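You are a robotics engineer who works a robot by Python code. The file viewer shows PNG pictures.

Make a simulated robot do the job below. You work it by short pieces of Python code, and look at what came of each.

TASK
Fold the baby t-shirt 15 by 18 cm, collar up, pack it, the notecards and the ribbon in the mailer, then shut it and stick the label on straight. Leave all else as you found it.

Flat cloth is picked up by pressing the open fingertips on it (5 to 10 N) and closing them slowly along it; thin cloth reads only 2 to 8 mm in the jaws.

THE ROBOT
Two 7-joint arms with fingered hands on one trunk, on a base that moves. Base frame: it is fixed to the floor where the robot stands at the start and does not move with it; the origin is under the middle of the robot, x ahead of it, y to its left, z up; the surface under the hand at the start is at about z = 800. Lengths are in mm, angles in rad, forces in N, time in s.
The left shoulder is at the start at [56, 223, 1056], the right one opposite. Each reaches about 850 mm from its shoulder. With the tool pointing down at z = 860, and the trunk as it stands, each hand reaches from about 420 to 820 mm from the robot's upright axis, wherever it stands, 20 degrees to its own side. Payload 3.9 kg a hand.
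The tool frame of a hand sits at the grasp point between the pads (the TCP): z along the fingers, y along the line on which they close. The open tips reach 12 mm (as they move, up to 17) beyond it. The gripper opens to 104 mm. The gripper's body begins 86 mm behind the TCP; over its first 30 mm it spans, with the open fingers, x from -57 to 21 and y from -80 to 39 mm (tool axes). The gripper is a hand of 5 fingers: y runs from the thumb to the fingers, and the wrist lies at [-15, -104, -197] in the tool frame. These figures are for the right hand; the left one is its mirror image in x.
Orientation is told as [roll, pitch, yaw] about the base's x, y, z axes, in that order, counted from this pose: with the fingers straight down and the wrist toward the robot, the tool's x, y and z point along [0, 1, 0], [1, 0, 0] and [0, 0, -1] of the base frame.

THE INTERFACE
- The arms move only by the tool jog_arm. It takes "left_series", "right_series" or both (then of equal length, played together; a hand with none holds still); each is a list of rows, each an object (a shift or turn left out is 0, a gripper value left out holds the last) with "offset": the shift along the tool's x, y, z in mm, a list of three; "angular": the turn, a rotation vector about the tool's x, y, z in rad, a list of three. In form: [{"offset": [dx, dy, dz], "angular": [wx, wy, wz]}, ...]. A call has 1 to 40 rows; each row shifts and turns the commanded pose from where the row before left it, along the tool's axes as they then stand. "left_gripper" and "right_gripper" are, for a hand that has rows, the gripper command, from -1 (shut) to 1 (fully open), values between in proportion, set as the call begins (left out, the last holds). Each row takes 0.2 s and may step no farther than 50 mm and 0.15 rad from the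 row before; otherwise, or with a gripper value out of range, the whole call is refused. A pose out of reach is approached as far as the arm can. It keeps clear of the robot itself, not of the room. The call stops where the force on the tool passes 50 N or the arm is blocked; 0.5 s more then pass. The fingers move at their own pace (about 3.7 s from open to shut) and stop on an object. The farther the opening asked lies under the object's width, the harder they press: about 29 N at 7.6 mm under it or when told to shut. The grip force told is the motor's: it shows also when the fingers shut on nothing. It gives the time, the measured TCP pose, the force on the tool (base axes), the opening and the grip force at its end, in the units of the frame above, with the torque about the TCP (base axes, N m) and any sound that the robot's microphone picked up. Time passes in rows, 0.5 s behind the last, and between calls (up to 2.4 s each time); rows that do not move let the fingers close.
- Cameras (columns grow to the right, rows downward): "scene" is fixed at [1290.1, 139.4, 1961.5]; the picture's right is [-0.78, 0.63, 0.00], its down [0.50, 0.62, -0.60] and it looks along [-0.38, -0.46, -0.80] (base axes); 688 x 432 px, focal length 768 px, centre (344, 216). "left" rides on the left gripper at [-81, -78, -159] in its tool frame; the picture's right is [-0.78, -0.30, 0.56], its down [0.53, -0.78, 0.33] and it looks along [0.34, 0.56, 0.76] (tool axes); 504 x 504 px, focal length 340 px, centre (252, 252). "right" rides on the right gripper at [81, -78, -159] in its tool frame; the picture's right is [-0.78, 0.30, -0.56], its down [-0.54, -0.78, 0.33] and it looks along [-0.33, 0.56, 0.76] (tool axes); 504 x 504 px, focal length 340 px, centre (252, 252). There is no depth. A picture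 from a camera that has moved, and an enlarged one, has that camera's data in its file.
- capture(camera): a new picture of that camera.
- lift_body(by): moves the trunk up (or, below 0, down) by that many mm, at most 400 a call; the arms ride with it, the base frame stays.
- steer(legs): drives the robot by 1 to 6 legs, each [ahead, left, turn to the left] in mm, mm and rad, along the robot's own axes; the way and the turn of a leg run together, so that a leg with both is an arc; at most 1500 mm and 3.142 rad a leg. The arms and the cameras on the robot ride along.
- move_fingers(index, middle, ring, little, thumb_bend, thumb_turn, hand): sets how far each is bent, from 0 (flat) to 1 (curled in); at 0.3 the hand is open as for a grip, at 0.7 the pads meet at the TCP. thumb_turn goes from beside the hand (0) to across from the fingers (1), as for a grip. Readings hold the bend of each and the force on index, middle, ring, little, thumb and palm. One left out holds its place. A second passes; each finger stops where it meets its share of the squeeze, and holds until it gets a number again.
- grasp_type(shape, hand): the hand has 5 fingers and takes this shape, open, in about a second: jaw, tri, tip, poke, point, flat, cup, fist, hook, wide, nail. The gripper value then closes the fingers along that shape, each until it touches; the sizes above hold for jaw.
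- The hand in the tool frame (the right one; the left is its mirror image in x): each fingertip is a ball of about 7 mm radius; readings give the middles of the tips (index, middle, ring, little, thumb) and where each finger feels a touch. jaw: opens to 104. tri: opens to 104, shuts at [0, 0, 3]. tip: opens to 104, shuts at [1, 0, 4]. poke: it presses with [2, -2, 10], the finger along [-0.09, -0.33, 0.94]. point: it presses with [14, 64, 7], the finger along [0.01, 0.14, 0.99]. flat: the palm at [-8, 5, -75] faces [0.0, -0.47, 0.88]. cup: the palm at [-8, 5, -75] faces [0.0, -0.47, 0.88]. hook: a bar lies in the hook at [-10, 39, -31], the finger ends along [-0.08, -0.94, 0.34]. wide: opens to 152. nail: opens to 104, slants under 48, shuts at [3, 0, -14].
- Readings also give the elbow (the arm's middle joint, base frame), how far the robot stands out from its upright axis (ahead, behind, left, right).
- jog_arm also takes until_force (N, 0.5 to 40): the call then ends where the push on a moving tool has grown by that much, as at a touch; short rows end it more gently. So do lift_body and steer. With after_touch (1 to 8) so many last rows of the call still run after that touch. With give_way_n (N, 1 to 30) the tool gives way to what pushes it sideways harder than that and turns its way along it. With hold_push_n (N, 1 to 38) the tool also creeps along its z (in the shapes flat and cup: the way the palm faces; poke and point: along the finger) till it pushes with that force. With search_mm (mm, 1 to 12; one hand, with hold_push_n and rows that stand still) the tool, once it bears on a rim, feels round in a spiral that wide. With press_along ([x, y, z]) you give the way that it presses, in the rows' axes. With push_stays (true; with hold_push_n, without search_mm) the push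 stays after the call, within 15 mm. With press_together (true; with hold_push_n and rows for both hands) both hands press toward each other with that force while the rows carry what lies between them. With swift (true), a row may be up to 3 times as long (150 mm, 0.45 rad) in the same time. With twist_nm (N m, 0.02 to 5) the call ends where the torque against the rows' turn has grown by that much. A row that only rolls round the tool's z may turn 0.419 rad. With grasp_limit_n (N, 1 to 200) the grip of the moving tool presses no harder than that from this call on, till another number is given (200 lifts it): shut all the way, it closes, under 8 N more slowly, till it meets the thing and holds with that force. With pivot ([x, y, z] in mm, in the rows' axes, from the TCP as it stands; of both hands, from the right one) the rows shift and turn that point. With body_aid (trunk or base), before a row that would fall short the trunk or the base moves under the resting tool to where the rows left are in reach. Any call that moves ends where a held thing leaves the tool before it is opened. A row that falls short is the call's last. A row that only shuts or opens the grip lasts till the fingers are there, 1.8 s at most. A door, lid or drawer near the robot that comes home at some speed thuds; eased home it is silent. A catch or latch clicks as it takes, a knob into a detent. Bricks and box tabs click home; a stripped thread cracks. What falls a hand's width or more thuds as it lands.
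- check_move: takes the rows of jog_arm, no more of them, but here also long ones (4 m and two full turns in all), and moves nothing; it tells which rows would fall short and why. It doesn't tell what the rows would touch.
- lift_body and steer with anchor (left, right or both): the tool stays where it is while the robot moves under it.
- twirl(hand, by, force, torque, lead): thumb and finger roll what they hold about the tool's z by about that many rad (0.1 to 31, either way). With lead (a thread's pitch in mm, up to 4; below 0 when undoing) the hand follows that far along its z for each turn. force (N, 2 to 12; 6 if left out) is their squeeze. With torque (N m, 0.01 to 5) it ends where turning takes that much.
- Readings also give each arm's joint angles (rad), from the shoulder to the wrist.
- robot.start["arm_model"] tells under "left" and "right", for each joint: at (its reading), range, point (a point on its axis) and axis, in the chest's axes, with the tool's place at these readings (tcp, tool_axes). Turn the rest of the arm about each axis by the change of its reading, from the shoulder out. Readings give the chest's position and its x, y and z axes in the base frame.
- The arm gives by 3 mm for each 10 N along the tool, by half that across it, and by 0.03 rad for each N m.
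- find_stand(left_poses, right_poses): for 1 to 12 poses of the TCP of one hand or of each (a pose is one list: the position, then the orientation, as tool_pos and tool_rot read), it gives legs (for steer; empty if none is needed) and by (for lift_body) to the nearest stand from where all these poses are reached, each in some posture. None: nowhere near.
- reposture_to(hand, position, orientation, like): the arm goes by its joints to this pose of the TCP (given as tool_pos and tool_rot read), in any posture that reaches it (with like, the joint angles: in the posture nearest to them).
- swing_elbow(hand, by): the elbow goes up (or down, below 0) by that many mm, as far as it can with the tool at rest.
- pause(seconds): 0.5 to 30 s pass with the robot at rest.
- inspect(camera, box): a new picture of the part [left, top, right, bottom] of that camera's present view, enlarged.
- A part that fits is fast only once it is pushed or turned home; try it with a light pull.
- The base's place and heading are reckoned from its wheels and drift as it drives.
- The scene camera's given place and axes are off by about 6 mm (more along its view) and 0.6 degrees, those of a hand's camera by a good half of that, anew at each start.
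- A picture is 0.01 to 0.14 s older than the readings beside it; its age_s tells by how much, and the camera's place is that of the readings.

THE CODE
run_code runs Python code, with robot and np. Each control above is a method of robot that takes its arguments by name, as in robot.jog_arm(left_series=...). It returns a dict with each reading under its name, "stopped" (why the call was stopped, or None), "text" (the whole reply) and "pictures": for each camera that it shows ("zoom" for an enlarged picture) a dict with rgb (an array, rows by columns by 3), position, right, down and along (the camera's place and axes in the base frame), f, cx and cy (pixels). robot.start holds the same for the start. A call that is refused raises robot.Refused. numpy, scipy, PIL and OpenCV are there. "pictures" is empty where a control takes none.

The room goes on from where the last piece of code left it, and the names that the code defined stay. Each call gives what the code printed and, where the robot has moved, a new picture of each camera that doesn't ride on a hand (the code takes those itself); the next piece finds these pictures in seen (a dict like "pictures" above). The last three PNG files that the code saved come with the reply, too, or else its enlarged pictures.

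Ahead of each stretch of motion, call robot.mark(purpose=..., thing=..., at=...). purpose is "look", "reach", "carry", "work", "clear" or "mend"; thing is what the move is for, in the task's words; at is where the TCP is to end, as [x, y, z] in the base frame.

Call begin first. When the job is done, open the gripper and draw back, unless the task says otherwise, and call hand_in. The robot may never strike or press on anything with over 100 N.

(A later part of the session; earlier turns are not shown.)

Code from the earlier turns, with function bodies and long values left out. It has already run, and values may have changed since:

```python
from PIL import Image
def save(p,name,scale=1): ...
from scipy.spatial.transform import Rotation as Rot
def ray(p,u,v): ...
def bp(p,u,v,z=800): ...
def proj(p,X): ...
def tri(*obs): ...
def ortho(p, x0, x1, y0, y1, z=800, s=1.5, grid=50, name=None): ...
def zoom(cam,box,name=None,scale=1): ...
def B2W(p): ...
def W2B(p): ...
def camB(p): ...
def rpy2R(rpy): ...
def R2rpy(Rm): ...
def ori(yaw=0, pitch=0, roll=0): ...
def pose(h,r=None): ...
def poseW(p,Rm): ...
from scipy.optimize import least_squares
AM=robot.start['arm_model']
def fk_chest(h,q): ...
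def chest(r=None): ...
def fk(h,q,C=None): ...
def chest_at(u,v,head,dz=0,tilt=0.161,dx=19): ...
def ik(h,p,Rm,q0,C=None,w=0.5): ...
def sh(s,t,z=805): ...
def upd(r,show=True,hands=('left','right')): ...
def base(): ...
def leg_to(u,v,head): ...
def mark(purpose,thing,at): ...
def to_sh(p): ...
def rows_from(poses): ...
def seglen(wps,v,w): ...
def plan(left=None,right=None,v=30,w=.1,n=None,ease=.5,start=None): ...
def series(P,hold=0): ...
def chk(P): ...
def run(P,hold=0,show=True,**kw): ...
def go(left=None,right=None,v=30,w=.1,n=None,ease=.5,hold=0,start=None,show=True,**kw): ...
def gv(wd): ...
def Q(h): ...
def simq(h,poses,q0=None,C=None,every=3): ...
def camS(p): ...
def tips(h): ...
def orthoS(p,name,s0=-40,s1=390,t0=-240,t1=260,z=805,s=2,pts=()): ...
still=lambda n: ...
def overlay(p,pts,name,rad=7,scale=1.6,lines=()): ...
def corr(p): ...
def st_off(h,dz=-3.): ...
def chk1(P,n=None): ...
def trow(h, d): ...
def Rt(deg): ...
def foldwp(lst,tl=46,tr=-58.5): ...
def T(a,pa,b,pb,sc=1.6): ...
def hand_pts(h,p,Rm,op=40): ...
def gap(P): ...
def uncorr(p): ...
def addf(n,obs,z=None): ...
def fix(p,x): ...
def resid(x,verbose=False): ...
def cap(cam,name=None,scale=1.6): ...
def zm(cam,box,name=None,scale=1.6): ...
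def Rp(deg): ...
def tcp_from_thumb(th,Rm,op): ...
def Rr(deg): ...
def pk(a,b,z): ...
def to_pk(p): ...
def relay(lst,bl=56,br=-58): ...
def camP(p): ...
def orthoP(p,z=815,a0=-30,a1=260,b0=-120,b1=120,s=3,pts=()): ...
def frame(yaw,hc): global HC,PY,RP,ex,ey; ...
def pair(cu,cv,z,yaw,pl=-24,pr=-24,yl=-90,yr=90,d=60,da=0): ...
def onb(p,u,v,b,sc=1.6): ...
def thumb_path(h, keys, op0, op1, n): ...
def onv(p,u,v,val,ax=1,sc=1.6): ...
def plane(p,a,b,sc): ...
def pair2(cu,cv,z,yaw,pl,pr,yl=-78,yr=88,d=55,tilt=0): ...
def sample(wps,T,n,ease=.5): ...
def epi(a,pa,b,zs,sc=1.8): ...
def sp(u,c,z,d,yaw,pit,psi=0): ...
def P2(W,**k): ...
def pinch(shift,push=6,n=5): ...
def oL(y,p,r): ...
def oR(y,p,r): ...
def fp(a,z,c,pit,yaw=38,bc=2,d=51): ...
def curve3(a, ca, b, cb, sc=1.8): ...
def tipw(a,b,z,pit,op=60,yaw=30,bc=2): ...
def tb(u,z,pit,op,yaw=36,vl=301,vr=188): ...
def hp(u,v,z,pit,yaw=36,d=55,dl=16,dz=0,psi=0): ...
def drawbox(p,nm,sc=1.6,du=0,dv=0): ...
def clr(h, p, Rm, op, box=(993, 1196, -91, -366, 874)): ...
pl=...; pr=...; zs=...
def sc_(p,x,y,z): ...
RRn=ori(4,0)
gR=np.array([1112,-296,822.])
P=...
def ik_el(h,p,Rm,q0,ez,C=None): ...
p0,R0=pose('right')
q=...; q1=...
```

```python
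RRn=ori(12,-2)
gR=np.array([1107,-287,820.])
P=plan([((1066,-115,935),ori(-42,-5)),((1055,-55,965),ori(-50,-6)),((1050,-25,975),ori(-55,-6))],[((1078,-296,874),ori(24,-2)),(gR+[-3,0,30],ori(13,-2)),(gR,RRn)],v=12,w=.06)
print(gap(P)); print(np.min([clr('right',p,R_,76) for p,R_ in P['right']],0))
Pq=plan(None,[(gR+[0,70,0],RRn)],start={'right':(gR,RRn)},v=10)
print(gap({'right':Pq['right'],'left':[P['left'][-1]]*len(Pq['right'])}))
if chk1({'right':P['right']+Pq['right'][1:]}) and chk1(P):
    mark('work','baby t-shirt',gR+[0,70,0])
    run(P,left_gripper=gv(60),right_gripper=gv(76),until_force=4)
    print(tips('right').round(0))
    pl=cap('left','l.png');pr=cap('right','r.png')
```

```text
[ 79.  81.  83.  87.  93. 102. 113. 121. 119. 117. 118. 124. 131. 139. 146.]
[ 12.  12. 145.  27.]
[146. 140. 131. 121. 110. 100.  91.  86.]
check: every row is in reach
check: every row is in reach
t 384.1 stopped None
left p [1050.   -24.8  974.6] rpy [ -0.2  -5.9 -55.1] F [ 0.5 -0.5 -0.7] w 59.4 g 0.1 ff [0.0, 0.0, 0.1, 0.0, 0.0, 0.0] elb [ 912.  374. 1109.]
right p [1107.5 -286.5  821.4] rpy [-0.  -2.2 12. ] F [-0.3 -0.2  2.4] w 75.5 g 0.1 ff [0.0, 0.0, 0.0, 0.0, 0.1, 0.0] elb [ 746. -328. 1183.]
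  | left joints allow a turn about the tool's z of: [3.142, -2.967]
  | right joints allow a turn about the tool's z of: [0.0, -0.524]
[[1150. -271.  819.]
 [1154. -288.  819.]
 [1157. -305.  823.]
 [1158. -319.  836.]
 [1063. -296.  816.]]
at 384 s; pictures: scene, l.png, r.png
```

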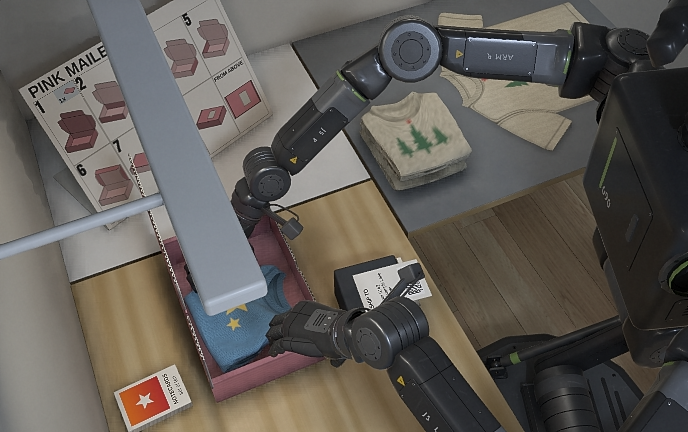

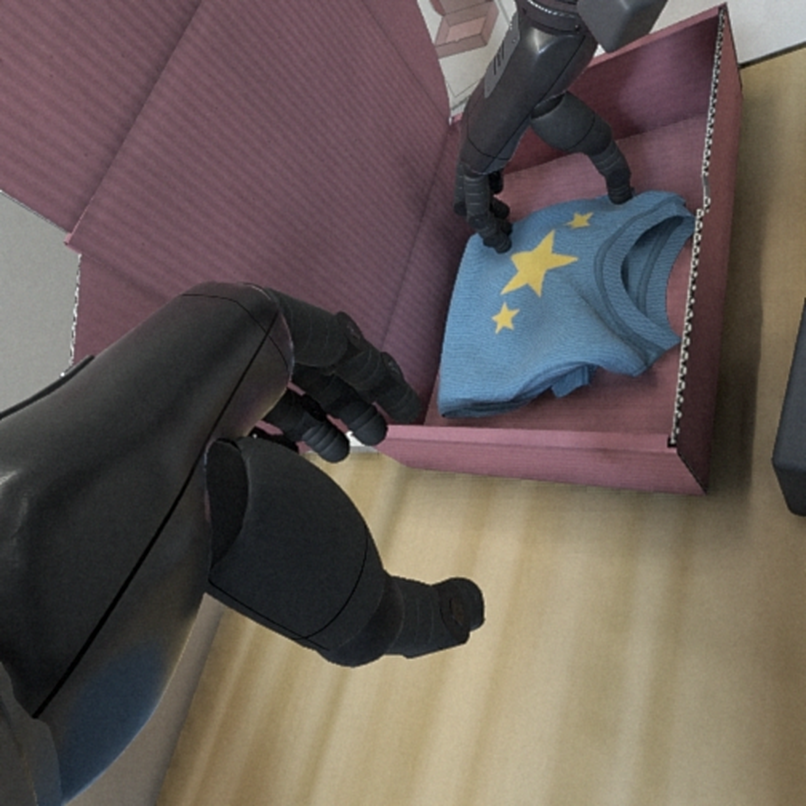

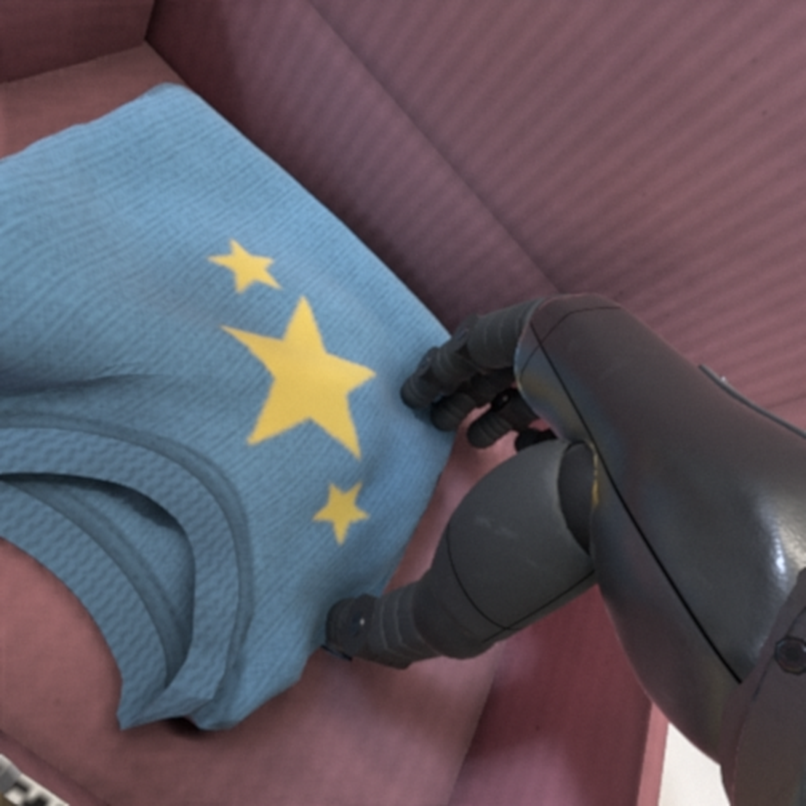

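```python
RRn=ori(12,0)
go(None,[((1107,-280,820),RRn),((1107,-215,820),RRn)],v=8,ease=.3,start={'right':st_off('right',-1)})
print(tips('right').round(0))
pl=cap('left','l.png');pr=cap('right','r.png');zs=zm('scene',[160,250,340,410],'a.png',1.6)
```

```text
t 386.3 stopped None
right p [1109.3 -231.2  821.9] rpy [ 0.1 -0.3 12.1] F [-0.4 -2.2  4.1] w 75.8 g 0.0 ff [0.1, 0.1, 0.0, 0.1, 0.0, 0.0] elb [ 761. -296. 1194.]
  | right hand out of reach, approached as far as the arm can: row 8 (row 8: joint 3, 7 at its end (1 is at the shoulder); short by 9.0 mm and 0.017 rad)
  | right joints allow a turn about the tool's z of: [0.0, -0.698]
[[1152. -216.  818.]
 [1155. -232.  818.]
 [1159. -249.  822.]
 [1163. -263.  835.]
 [1064. -241.  818.]]
at 387 s; pictures: scene, l.png, r.png, a.png
```

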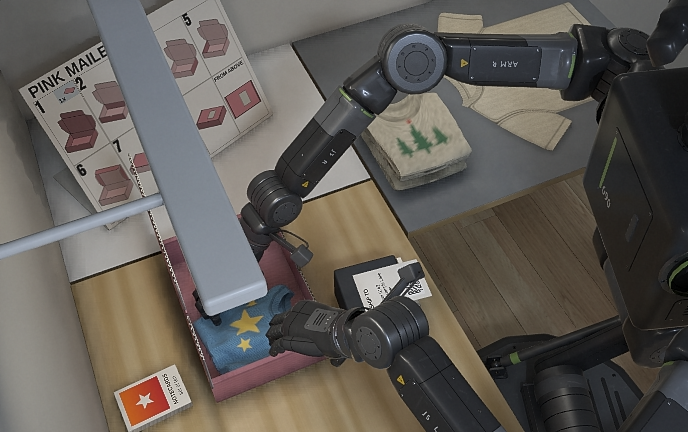

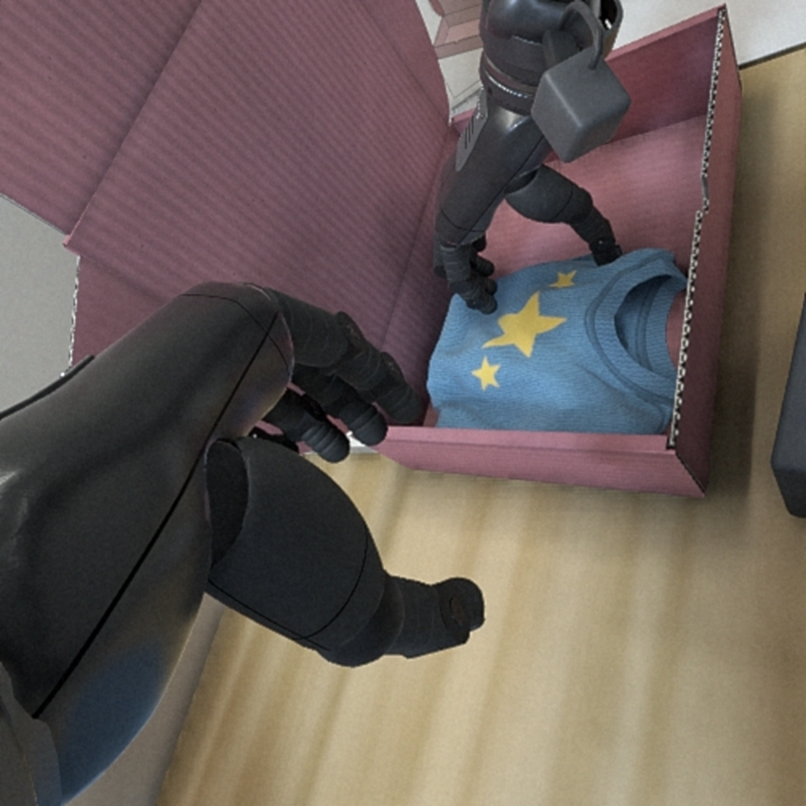

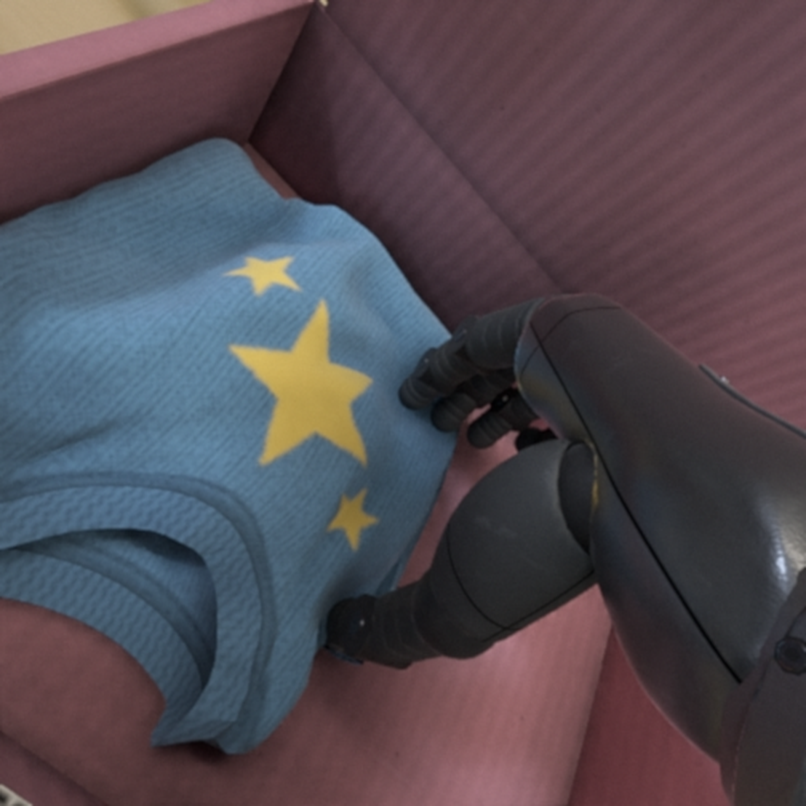

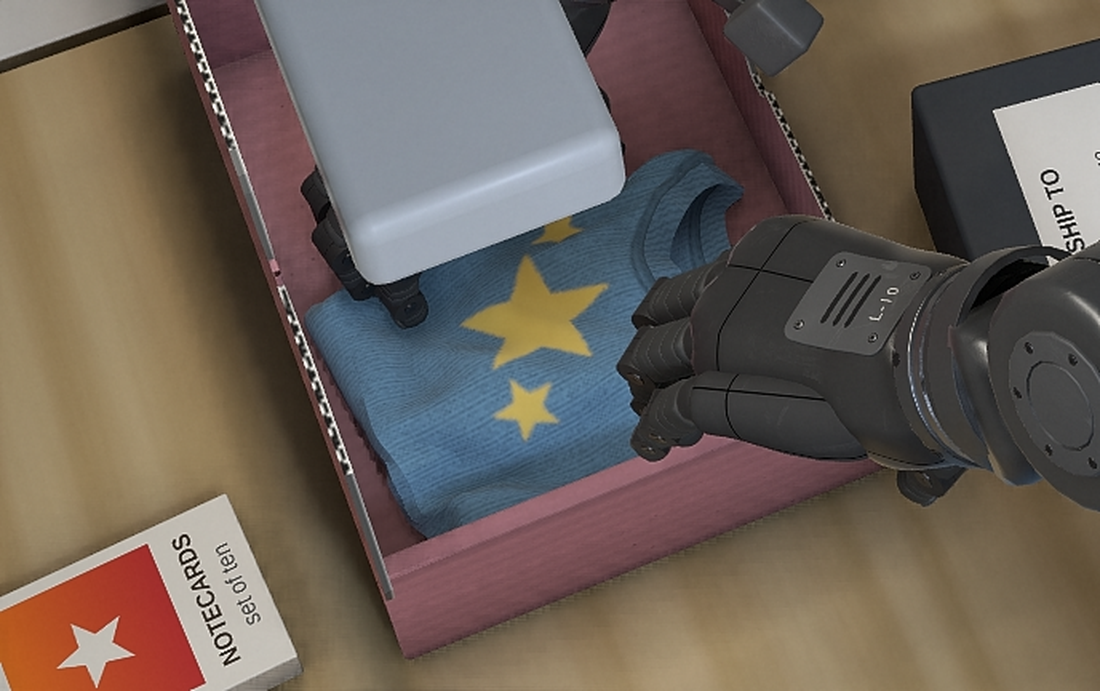

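```python
P=plan(None,[((1108,-216,821),ori(21,0))],v=5,w=.04,start={'right':st_off('right',-1)})
if chk1(P):
    run(P,hold=2)
    print(tips('right').round(0))
    pr=cap('right','a.png')
    p0,R0=pose('right')
    go(None,[(p0+[0,-4,16],ori(23,-2)),(p0+[-8,-20,55],ori(28,-5))],v=9)
    pl=cap('left','l.png');pr=cap('right','r.png')
```

```text
check: every row is in reach
t 388.2 stopped None
right p [1108.1 -215.5  821.9] rpy [ 0.4  0.  20.8] F [ 0.4 -2.1  3.7] w 75.7 g 0.0 ff [0.0, 0.0, 0.0, 0.0, 0.2, 0.0] elb [ 757. -309. 1175.]
  | right joints allow a turn about the tool's z of: [0.0, -0.524]
[[1148. -194.  818.]
 [1154. -210.  818.]
 [1160. -226.  822.]
 [1166. -239.  834.]
 [1065. -232.  819.]]
t 390.7 stopped None
right p [1099.3 -235.7  874.8] rpy [-0.2 -4.5 28.3] F [-0.2 -0.1 -0.4] w 75.4 g 0.2 ff [0.0, 0.0, 0.1, 0.1, 0.0, 0.0] elb [ 729. -353. 1196.]
  | right joints allow a turn about the tool's z of: [0.175, -0.524]
at 391 s; pictures: scene, a.png, l.png, r.png
```

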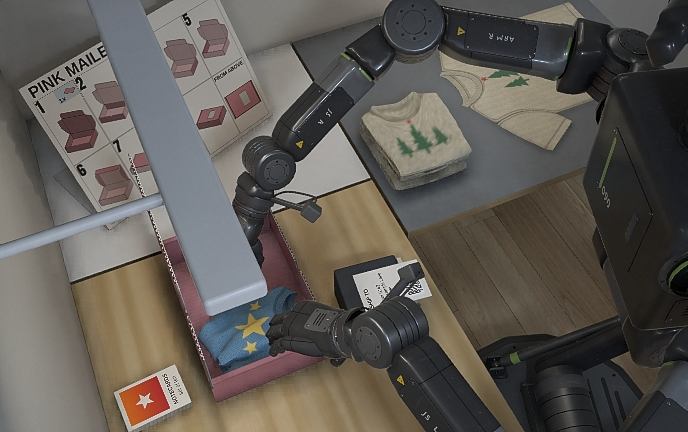

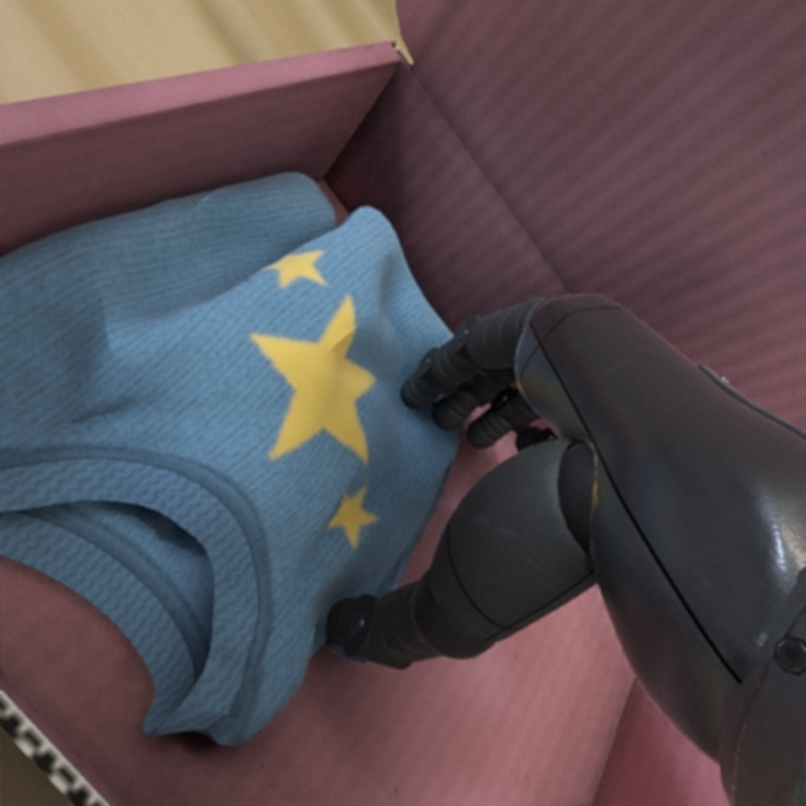

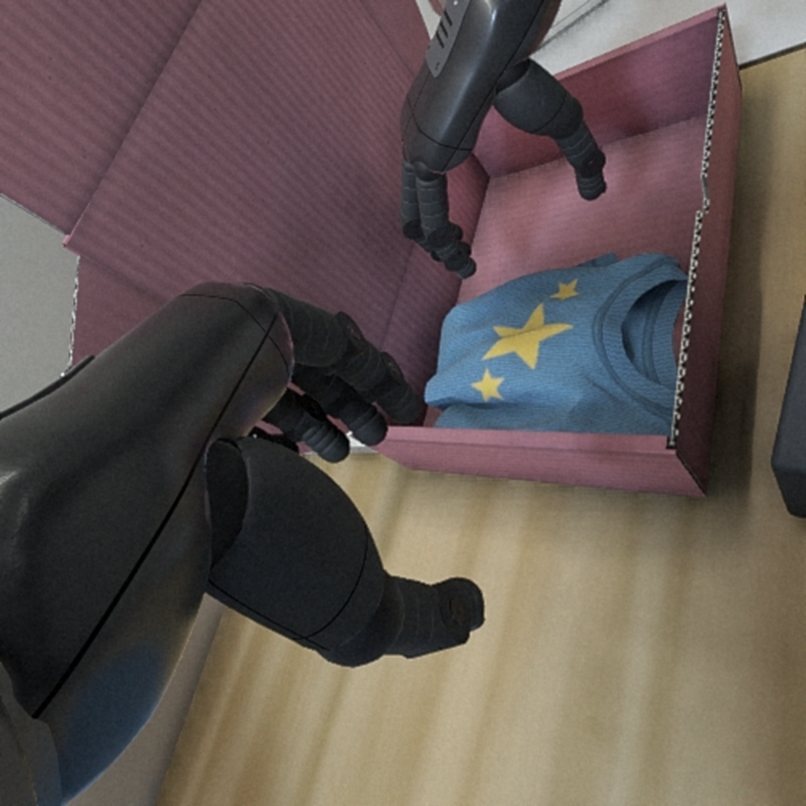

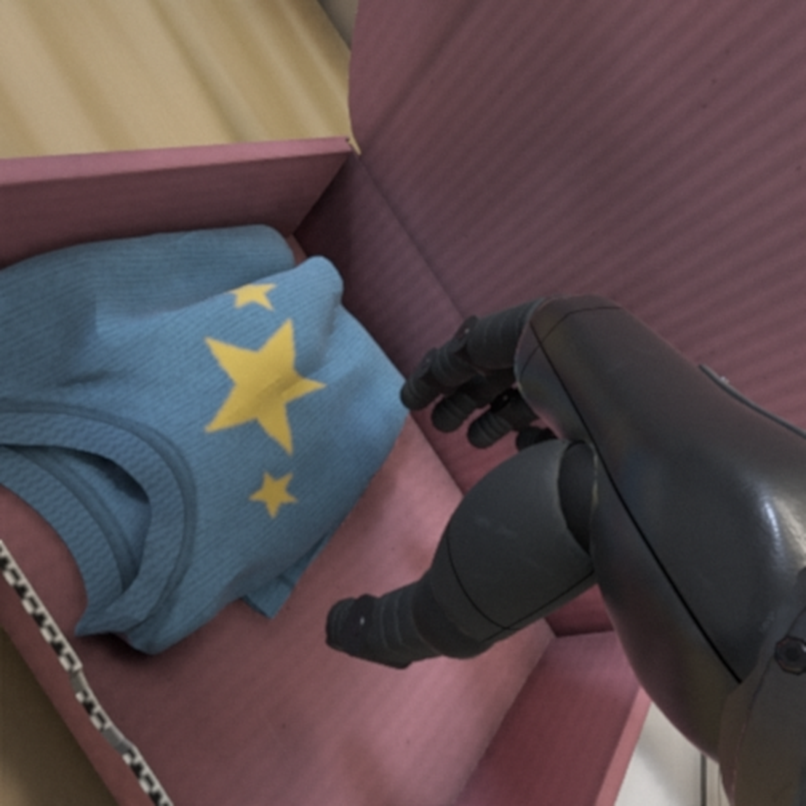

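```python
for n,a,b in[('hump',(426,392),(325,258)),('hemR',(616,254),(273,618)),('star',(572,323),(291,455)),('star2',(482,360),(292,318)),('sm',(578,276),(274,518)),('R sh',(676,259),(152,654)),('foldR',(450,308),(408,400)),('BL rim',(385,428),(352,147))]:
    X,r_=T(pl,a,pr,b);print(n,X.round(0),np.round(r_,1))
print('floor BL',sc_(pr,293,235,804),'left rim inner',sc_(pr,0,187,874),sc_(pr,348,151,874),'BR',sc_(pr,556,636,804))
print('collar R',sc_(pr,77,634,812), 'right edge',[sc_(pr,x,y,812) for x,y in[(400,430),(350,510),(300,580)]])
zs=zm('scene',[160,250,340,410],'l.png',1.6)
Image.fromarray(np.hstack([ortho(pl,980,1220,-380,-70,z=815,s=2.3,grid=25),ortho(pr,980,1220,-380,-70,z=815,s=2.3,grid=25)])).save('a.png')
```

```text
hump [1169. -130.  843.] [0.4 0.4]
hemR [1064. -252.  807.] [1. 1.]
star [1096. -199.  815.] [11.7 11.7]
star2 [1128. -152.  845.] [0.4 0.4]
sm [1076. -218.  832.] [0.2 0.2]
R sh [1021. -232.  815.] [0.5 0.5]
foldR [1179. -210.  828.] [1.4 1.4]
BL rim [1182.  -95.  873.] [8.6 8.6]
floor BL [1198.  -94.  804.] left rim inner [1042.  -95.  874.] [1191.  -95.  874.] BR [1194. -369.  804.]
collar R [1008. -212.  812.] right edge [array([1175., -221.,  812.]), array([1121., -237.,  812.]), array([1081., -246.,  812.])]
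at 391 s; pictures: l.png, a.png
```

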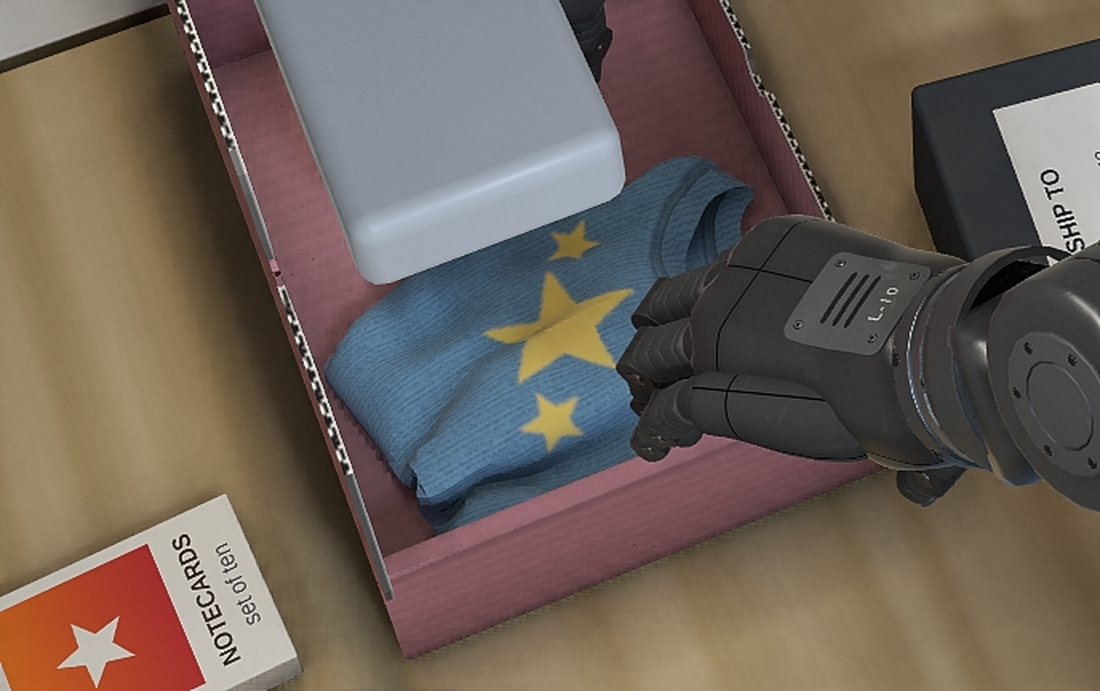

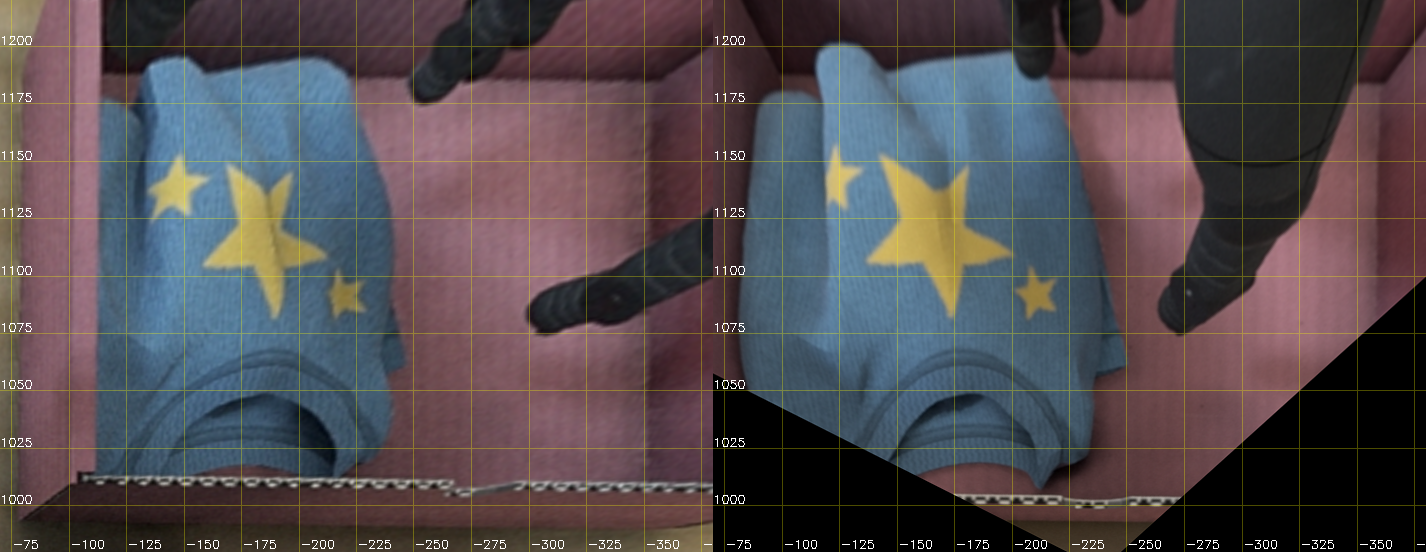

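```python
RRn=ori(28,-10)
g=np.array([1152,-200,823.])
P=plan(None,[((1128,-215,872),ori(28,-8)),(g+[-3,0,28],RRn),(g,RRn)],v=8,w=.04)
Pq=plan(None,[(g+[0,-24,0],RRn),(g+[-3,-28,16],RRn),(g+[-25,-45,60],ori(30,-10))],start={'right':(g,RRn)},v=7)
print(len(P['right']),[clr('right',p,R_,max(16,75-5.6*i)) for i,(p,R_) in enumerate(P['right'])][::2])
if chk1({'right':P['right']+Pq['right'][1:]}):
    mark('mend','baby t-shirt',g+[0,-24,0])
    run(P,right_gripper=gv(18),until_force=3)
    print(tips('right').round(0))
    p0=pose('right')[0]
    go(None,[(p0+[0,-24,-1],RRn)],v=6,ease=.3)
    pl=cap('left','l.png');pr=cap('right','r.png')
```

```text
14 [array([ 49.,  17., 111.,  93.]), array([ 59.,  13., 108., 101.]), array([ 73.,   7., 103., 111.]), array([ 87.,  -0.,  95., 121.]), array([ 87.,  -7.,  84., 123.]), array([ 82.,  -5.,  82., 117.]), array([ 77.,  -5.,  81., 109.])]
check: every row is in reach
t 395.5 stopped stopped in row 13 (right hand): the force on the tool changed by as much as was asked; the commanded pose now lies on the row's line, as far along as the tool got
right p [1152.3 -199.5  827. ] rpy [  0.2 -10.   27.9] F [-1.2  0.8  1.9] w 17.0 g 0.1 ff [0.1, 0.0, 0.7, 0.1, 0.0, 0.0] elb [ 756. -302. 1117.]
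  | right joints allow a turn about the tool's z of: [0.349, -0.175]
  | stopped in row 13 (right hand): the force on the tool changed by as much as was asked; the commanded pose now lies on the row's line, as far along as the tool got
[[1163. -187.  825.]
 [1173. -202.  826.]
 [1180. -216.  830.]
 [1187. -230.  842.]
 [1139. -207.  822.]]
t 397.0 stopped None
right p [1152.  -223.4  825. ] rpy [ 0.2 -9.8 28.3] F [0.3 0.4 0.1] w 14.2 g 4.2 ff [0.0, 0.0, 0.0, 0.0, 0.0, 0.1] elb [ 753. -307. 1109.]
  | right joints allow a turn about the tool's z of: [0.349, -0.175]
at 397 s; pictures: scene, l.png, r.png
```

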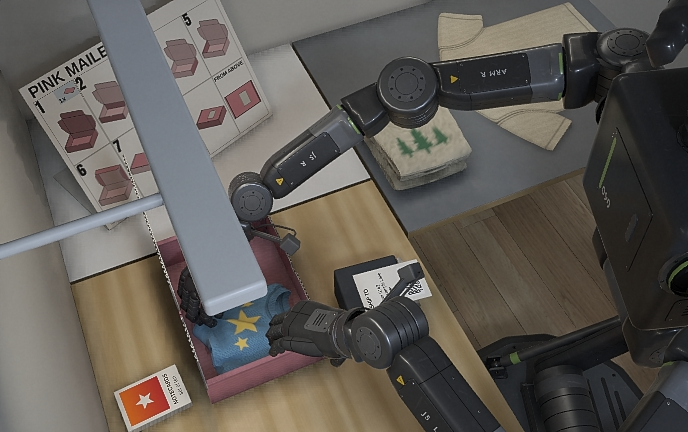

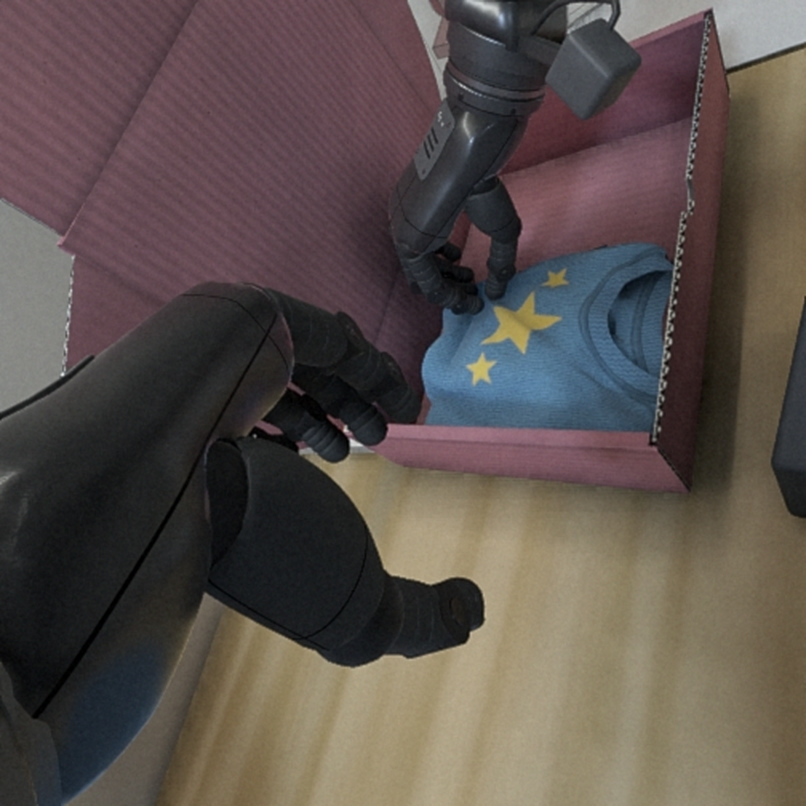

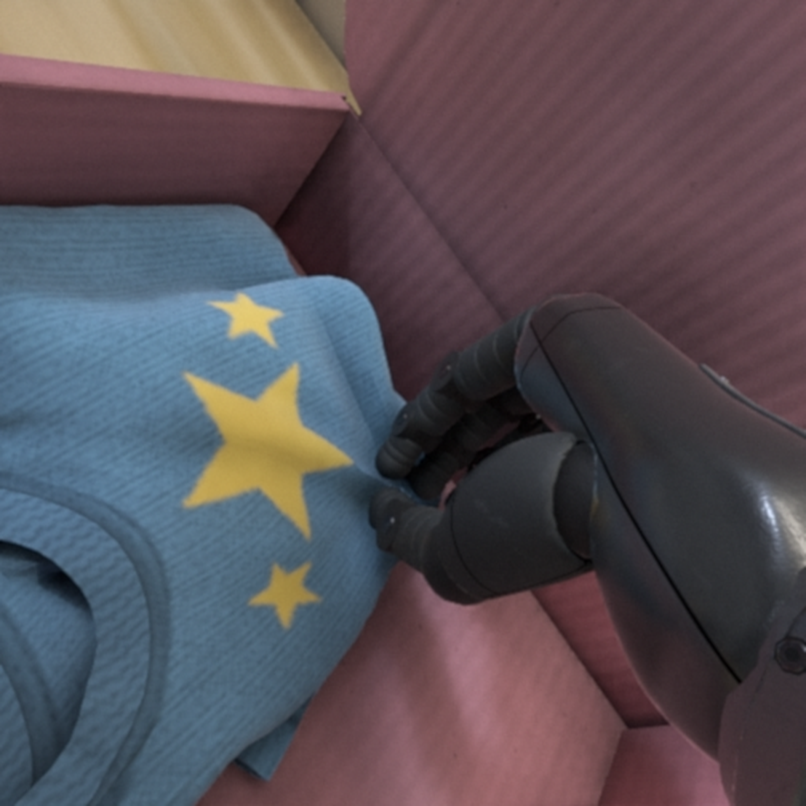

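```python
p0,R0=pose('right')
mark('clear','baby t-shirt',(1075,-275,905))
go(None,[(p0+[-6,-3,12],R0),(p0+[-22,-15,42],ori(30,-12)),((1075,-275,905),ori(34,-14))],v=11,right_gripper=gv(30))
pl=cap('left','l.png');pr=cap('right','r.png')
Image.fromarray(np.hstack([ortho(pl,980,1230,-380,-70,z=815,s=2.2,grid=25),ortho(pr,980,1230,-380,-70,z=815,s=2.2,grid=25)])).save('a.png')
```

```text
t 400.6 stopped None
right p [1074.2 -273.5  904.3] rpy [ -0.1 -13.9  33.8] F [-0.3  0.5 -1.2] w 28.6 g 0.0 ff [0.0, 0.1, 0.0, 0.1, 0.1, 0.0] elb [ 677. -415. 1178.]
  | right joints allow a turn about the tool's z of: [0.349, -0.873]
at 401 s; pictures: scene, l.png, r.png, a.png
```

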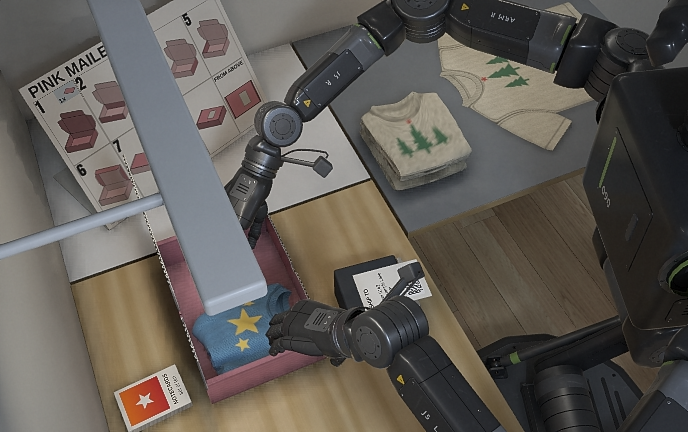

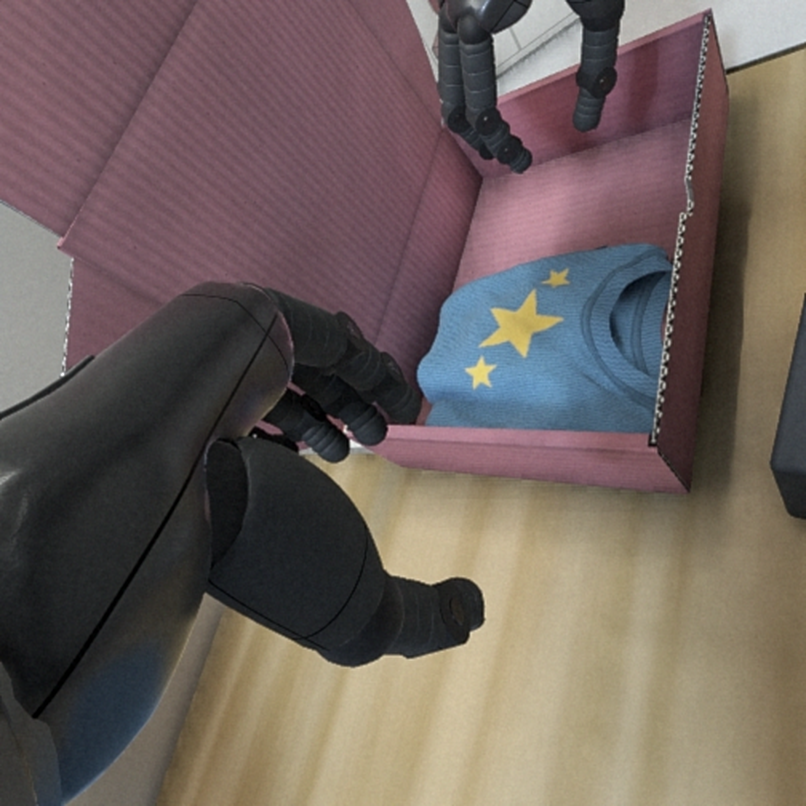

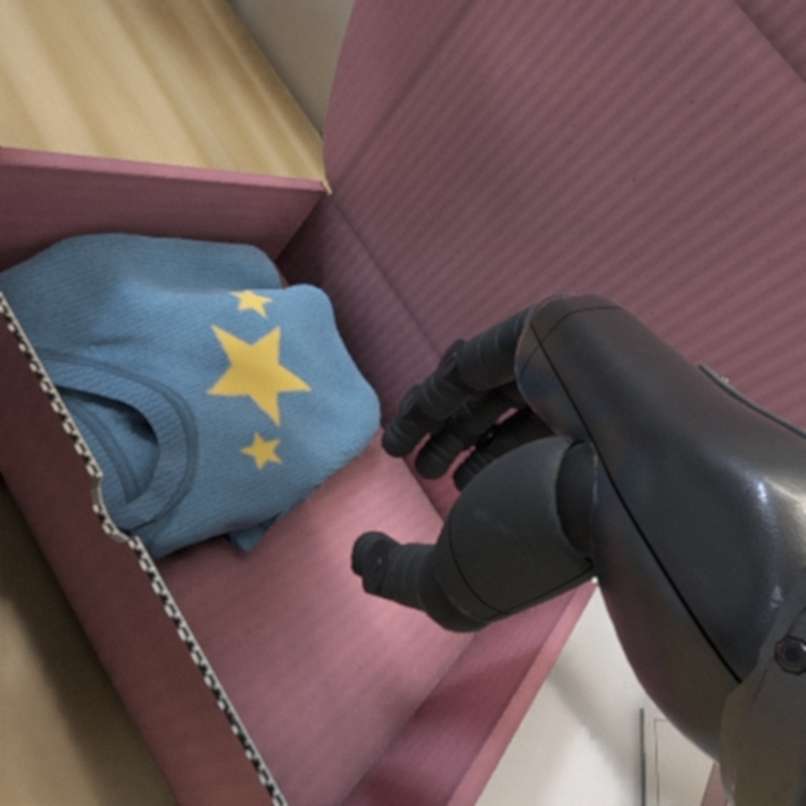

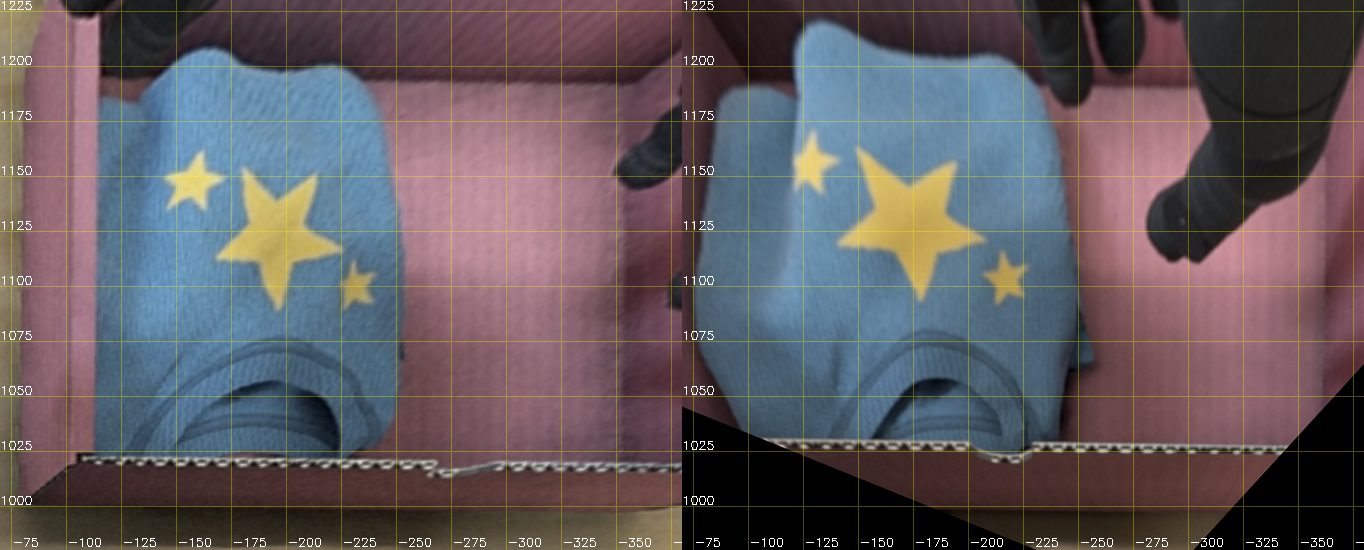

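```python
print('front rim',[sc_(pl,x,y,874) for x,y in[(708,14),(688,215),(655,440)]],[sc_(pr,x,y,874) for x,y in[(2,298),(280,803)]])
print('BL rim',sc_(pr,322,190,874),'left rim inner',sc_(pr,0,166,874),'BR floor',sc_(pl,482,178,804),'right floor',sc_(pl,690,118,804),sc_(pr,470,632,804),sc_(pr,350,803,804))
print('wing L',[onv(pr,x,y,1205,0).round(0) for x,y in[(326,180),(325,130),(338,60),(357,0)]],[onv(pl,x,y,1205,0).round(0) for x,y in[(60,245),(73,258),(65,365)]])
zs=zm('scene',[10,0,280,235],'a.png',2)
zc=zm('scene',[100,350,220,432],'l.png',1.6)
zr_=zm('scene',[320,240,470,400],'r.png',1.6)
```

```text
front rim [array([1001., -368.,  874.]), array([1000., -214.,  874.]), array([1004.,  -87.,  874.])] [array([1003., -153.,  874.]), array([1000., -324.,  874.])]
BL rim [1198.  -95.  874.] left rim inner [1026.  -96.  874.] BR floor [1203. -372.  804.] right floor [1024. -366.  804.] [1168. -363.  804.] [1054. -368.  804.]
wing L [array([1205.,  -89.,  876.]), array([1205.,  -69.,  896.]), array([1205.,  -51.,  928.]), array([1205.,  -41.,  957.])] [array([1205.,  -97., 1070.]), array([1205.,  -95., 1064.]), array([1205.,  -49., 1047.])]
at 401 s; pictures: a.png, l.png, r.png
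```

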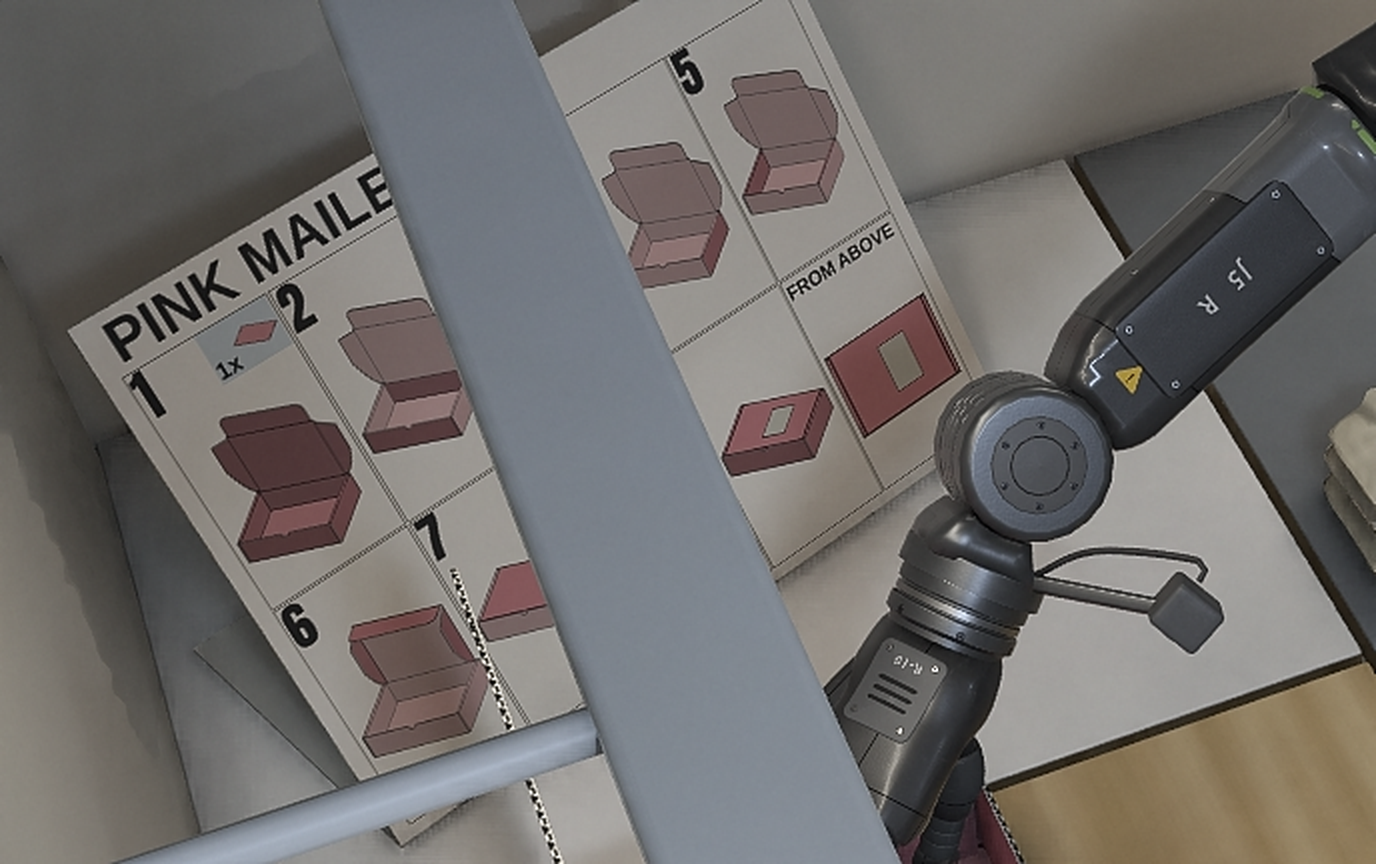

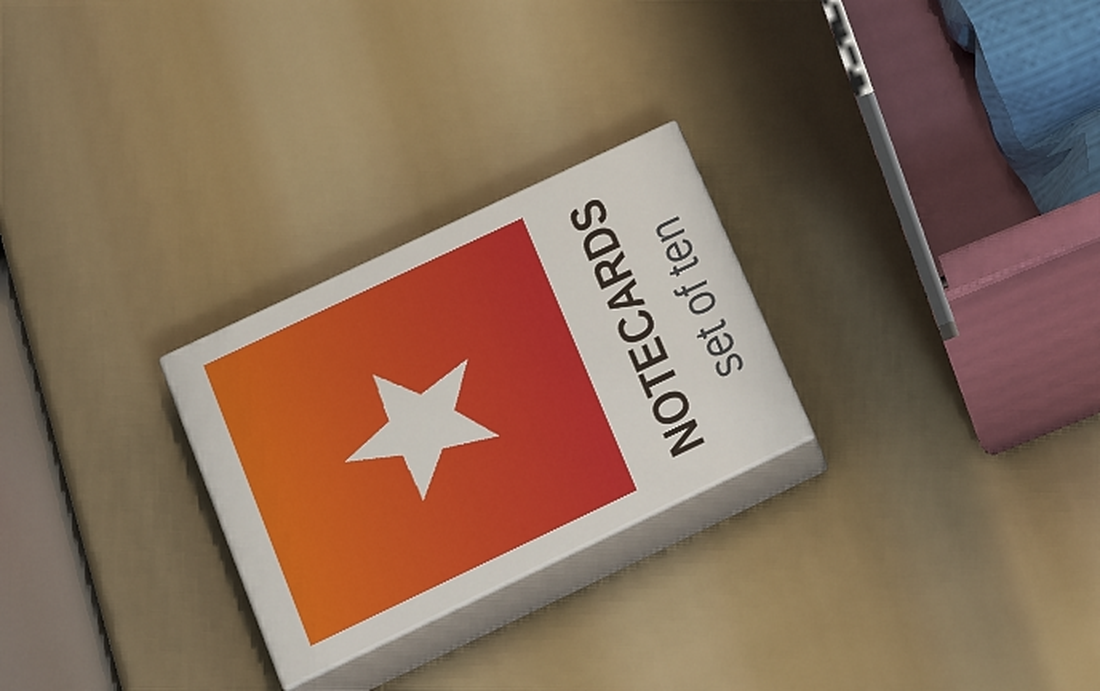

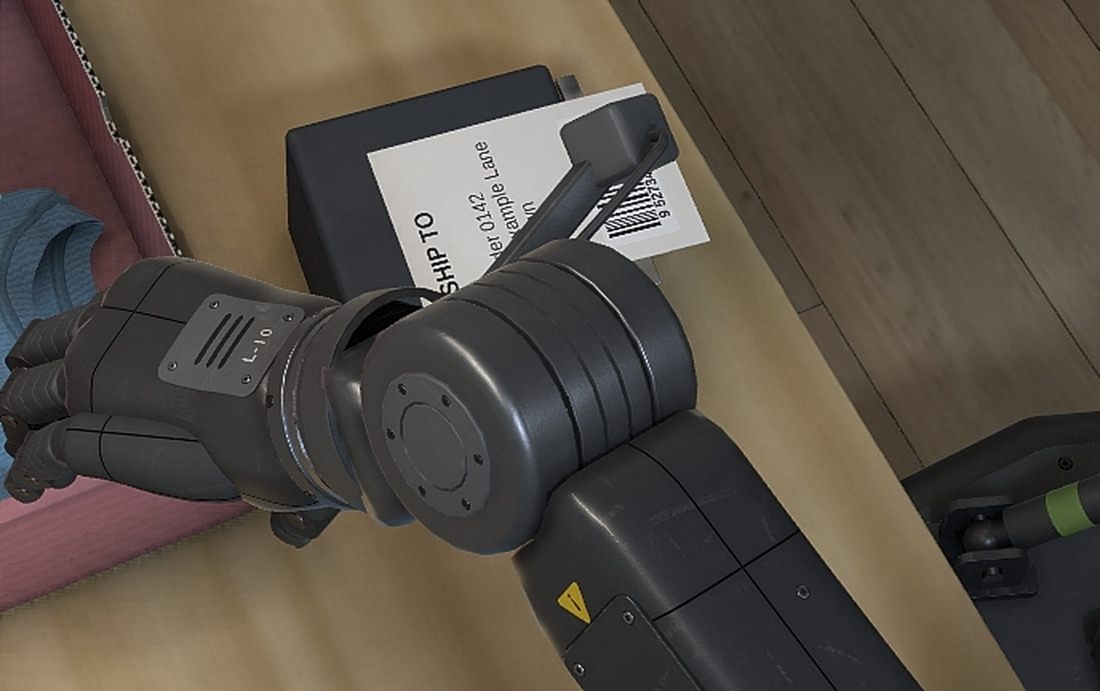

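```python
import inspect as _ins
s0=cap('scene','a.png'); l0=cap('left','l.png'); r0=cap('right','r.png')
print(pose('left'),pose('right'),base())
```

```text
(array([1049.59,  -26.14,  974.5 ]), array([[ 0.82,  0.57,  0.06],
       [ 0.57, -0.82, -0.09],
       [-0.  ,  0.1 , -0.99]])) (array([1074.2, -273.5,  904.3]), array([[-0.56,  0.81,  0.2 ],
       [ 0.83,  0.54,  0.13],
       [-0.  ,  0.24, -0.97]])) (np.float64(514.0322462061935), np.float64(49.841848483130114), np.float64(-19.938931270552647))
at 401 s; pictures: a.png, l.png, r.png
```

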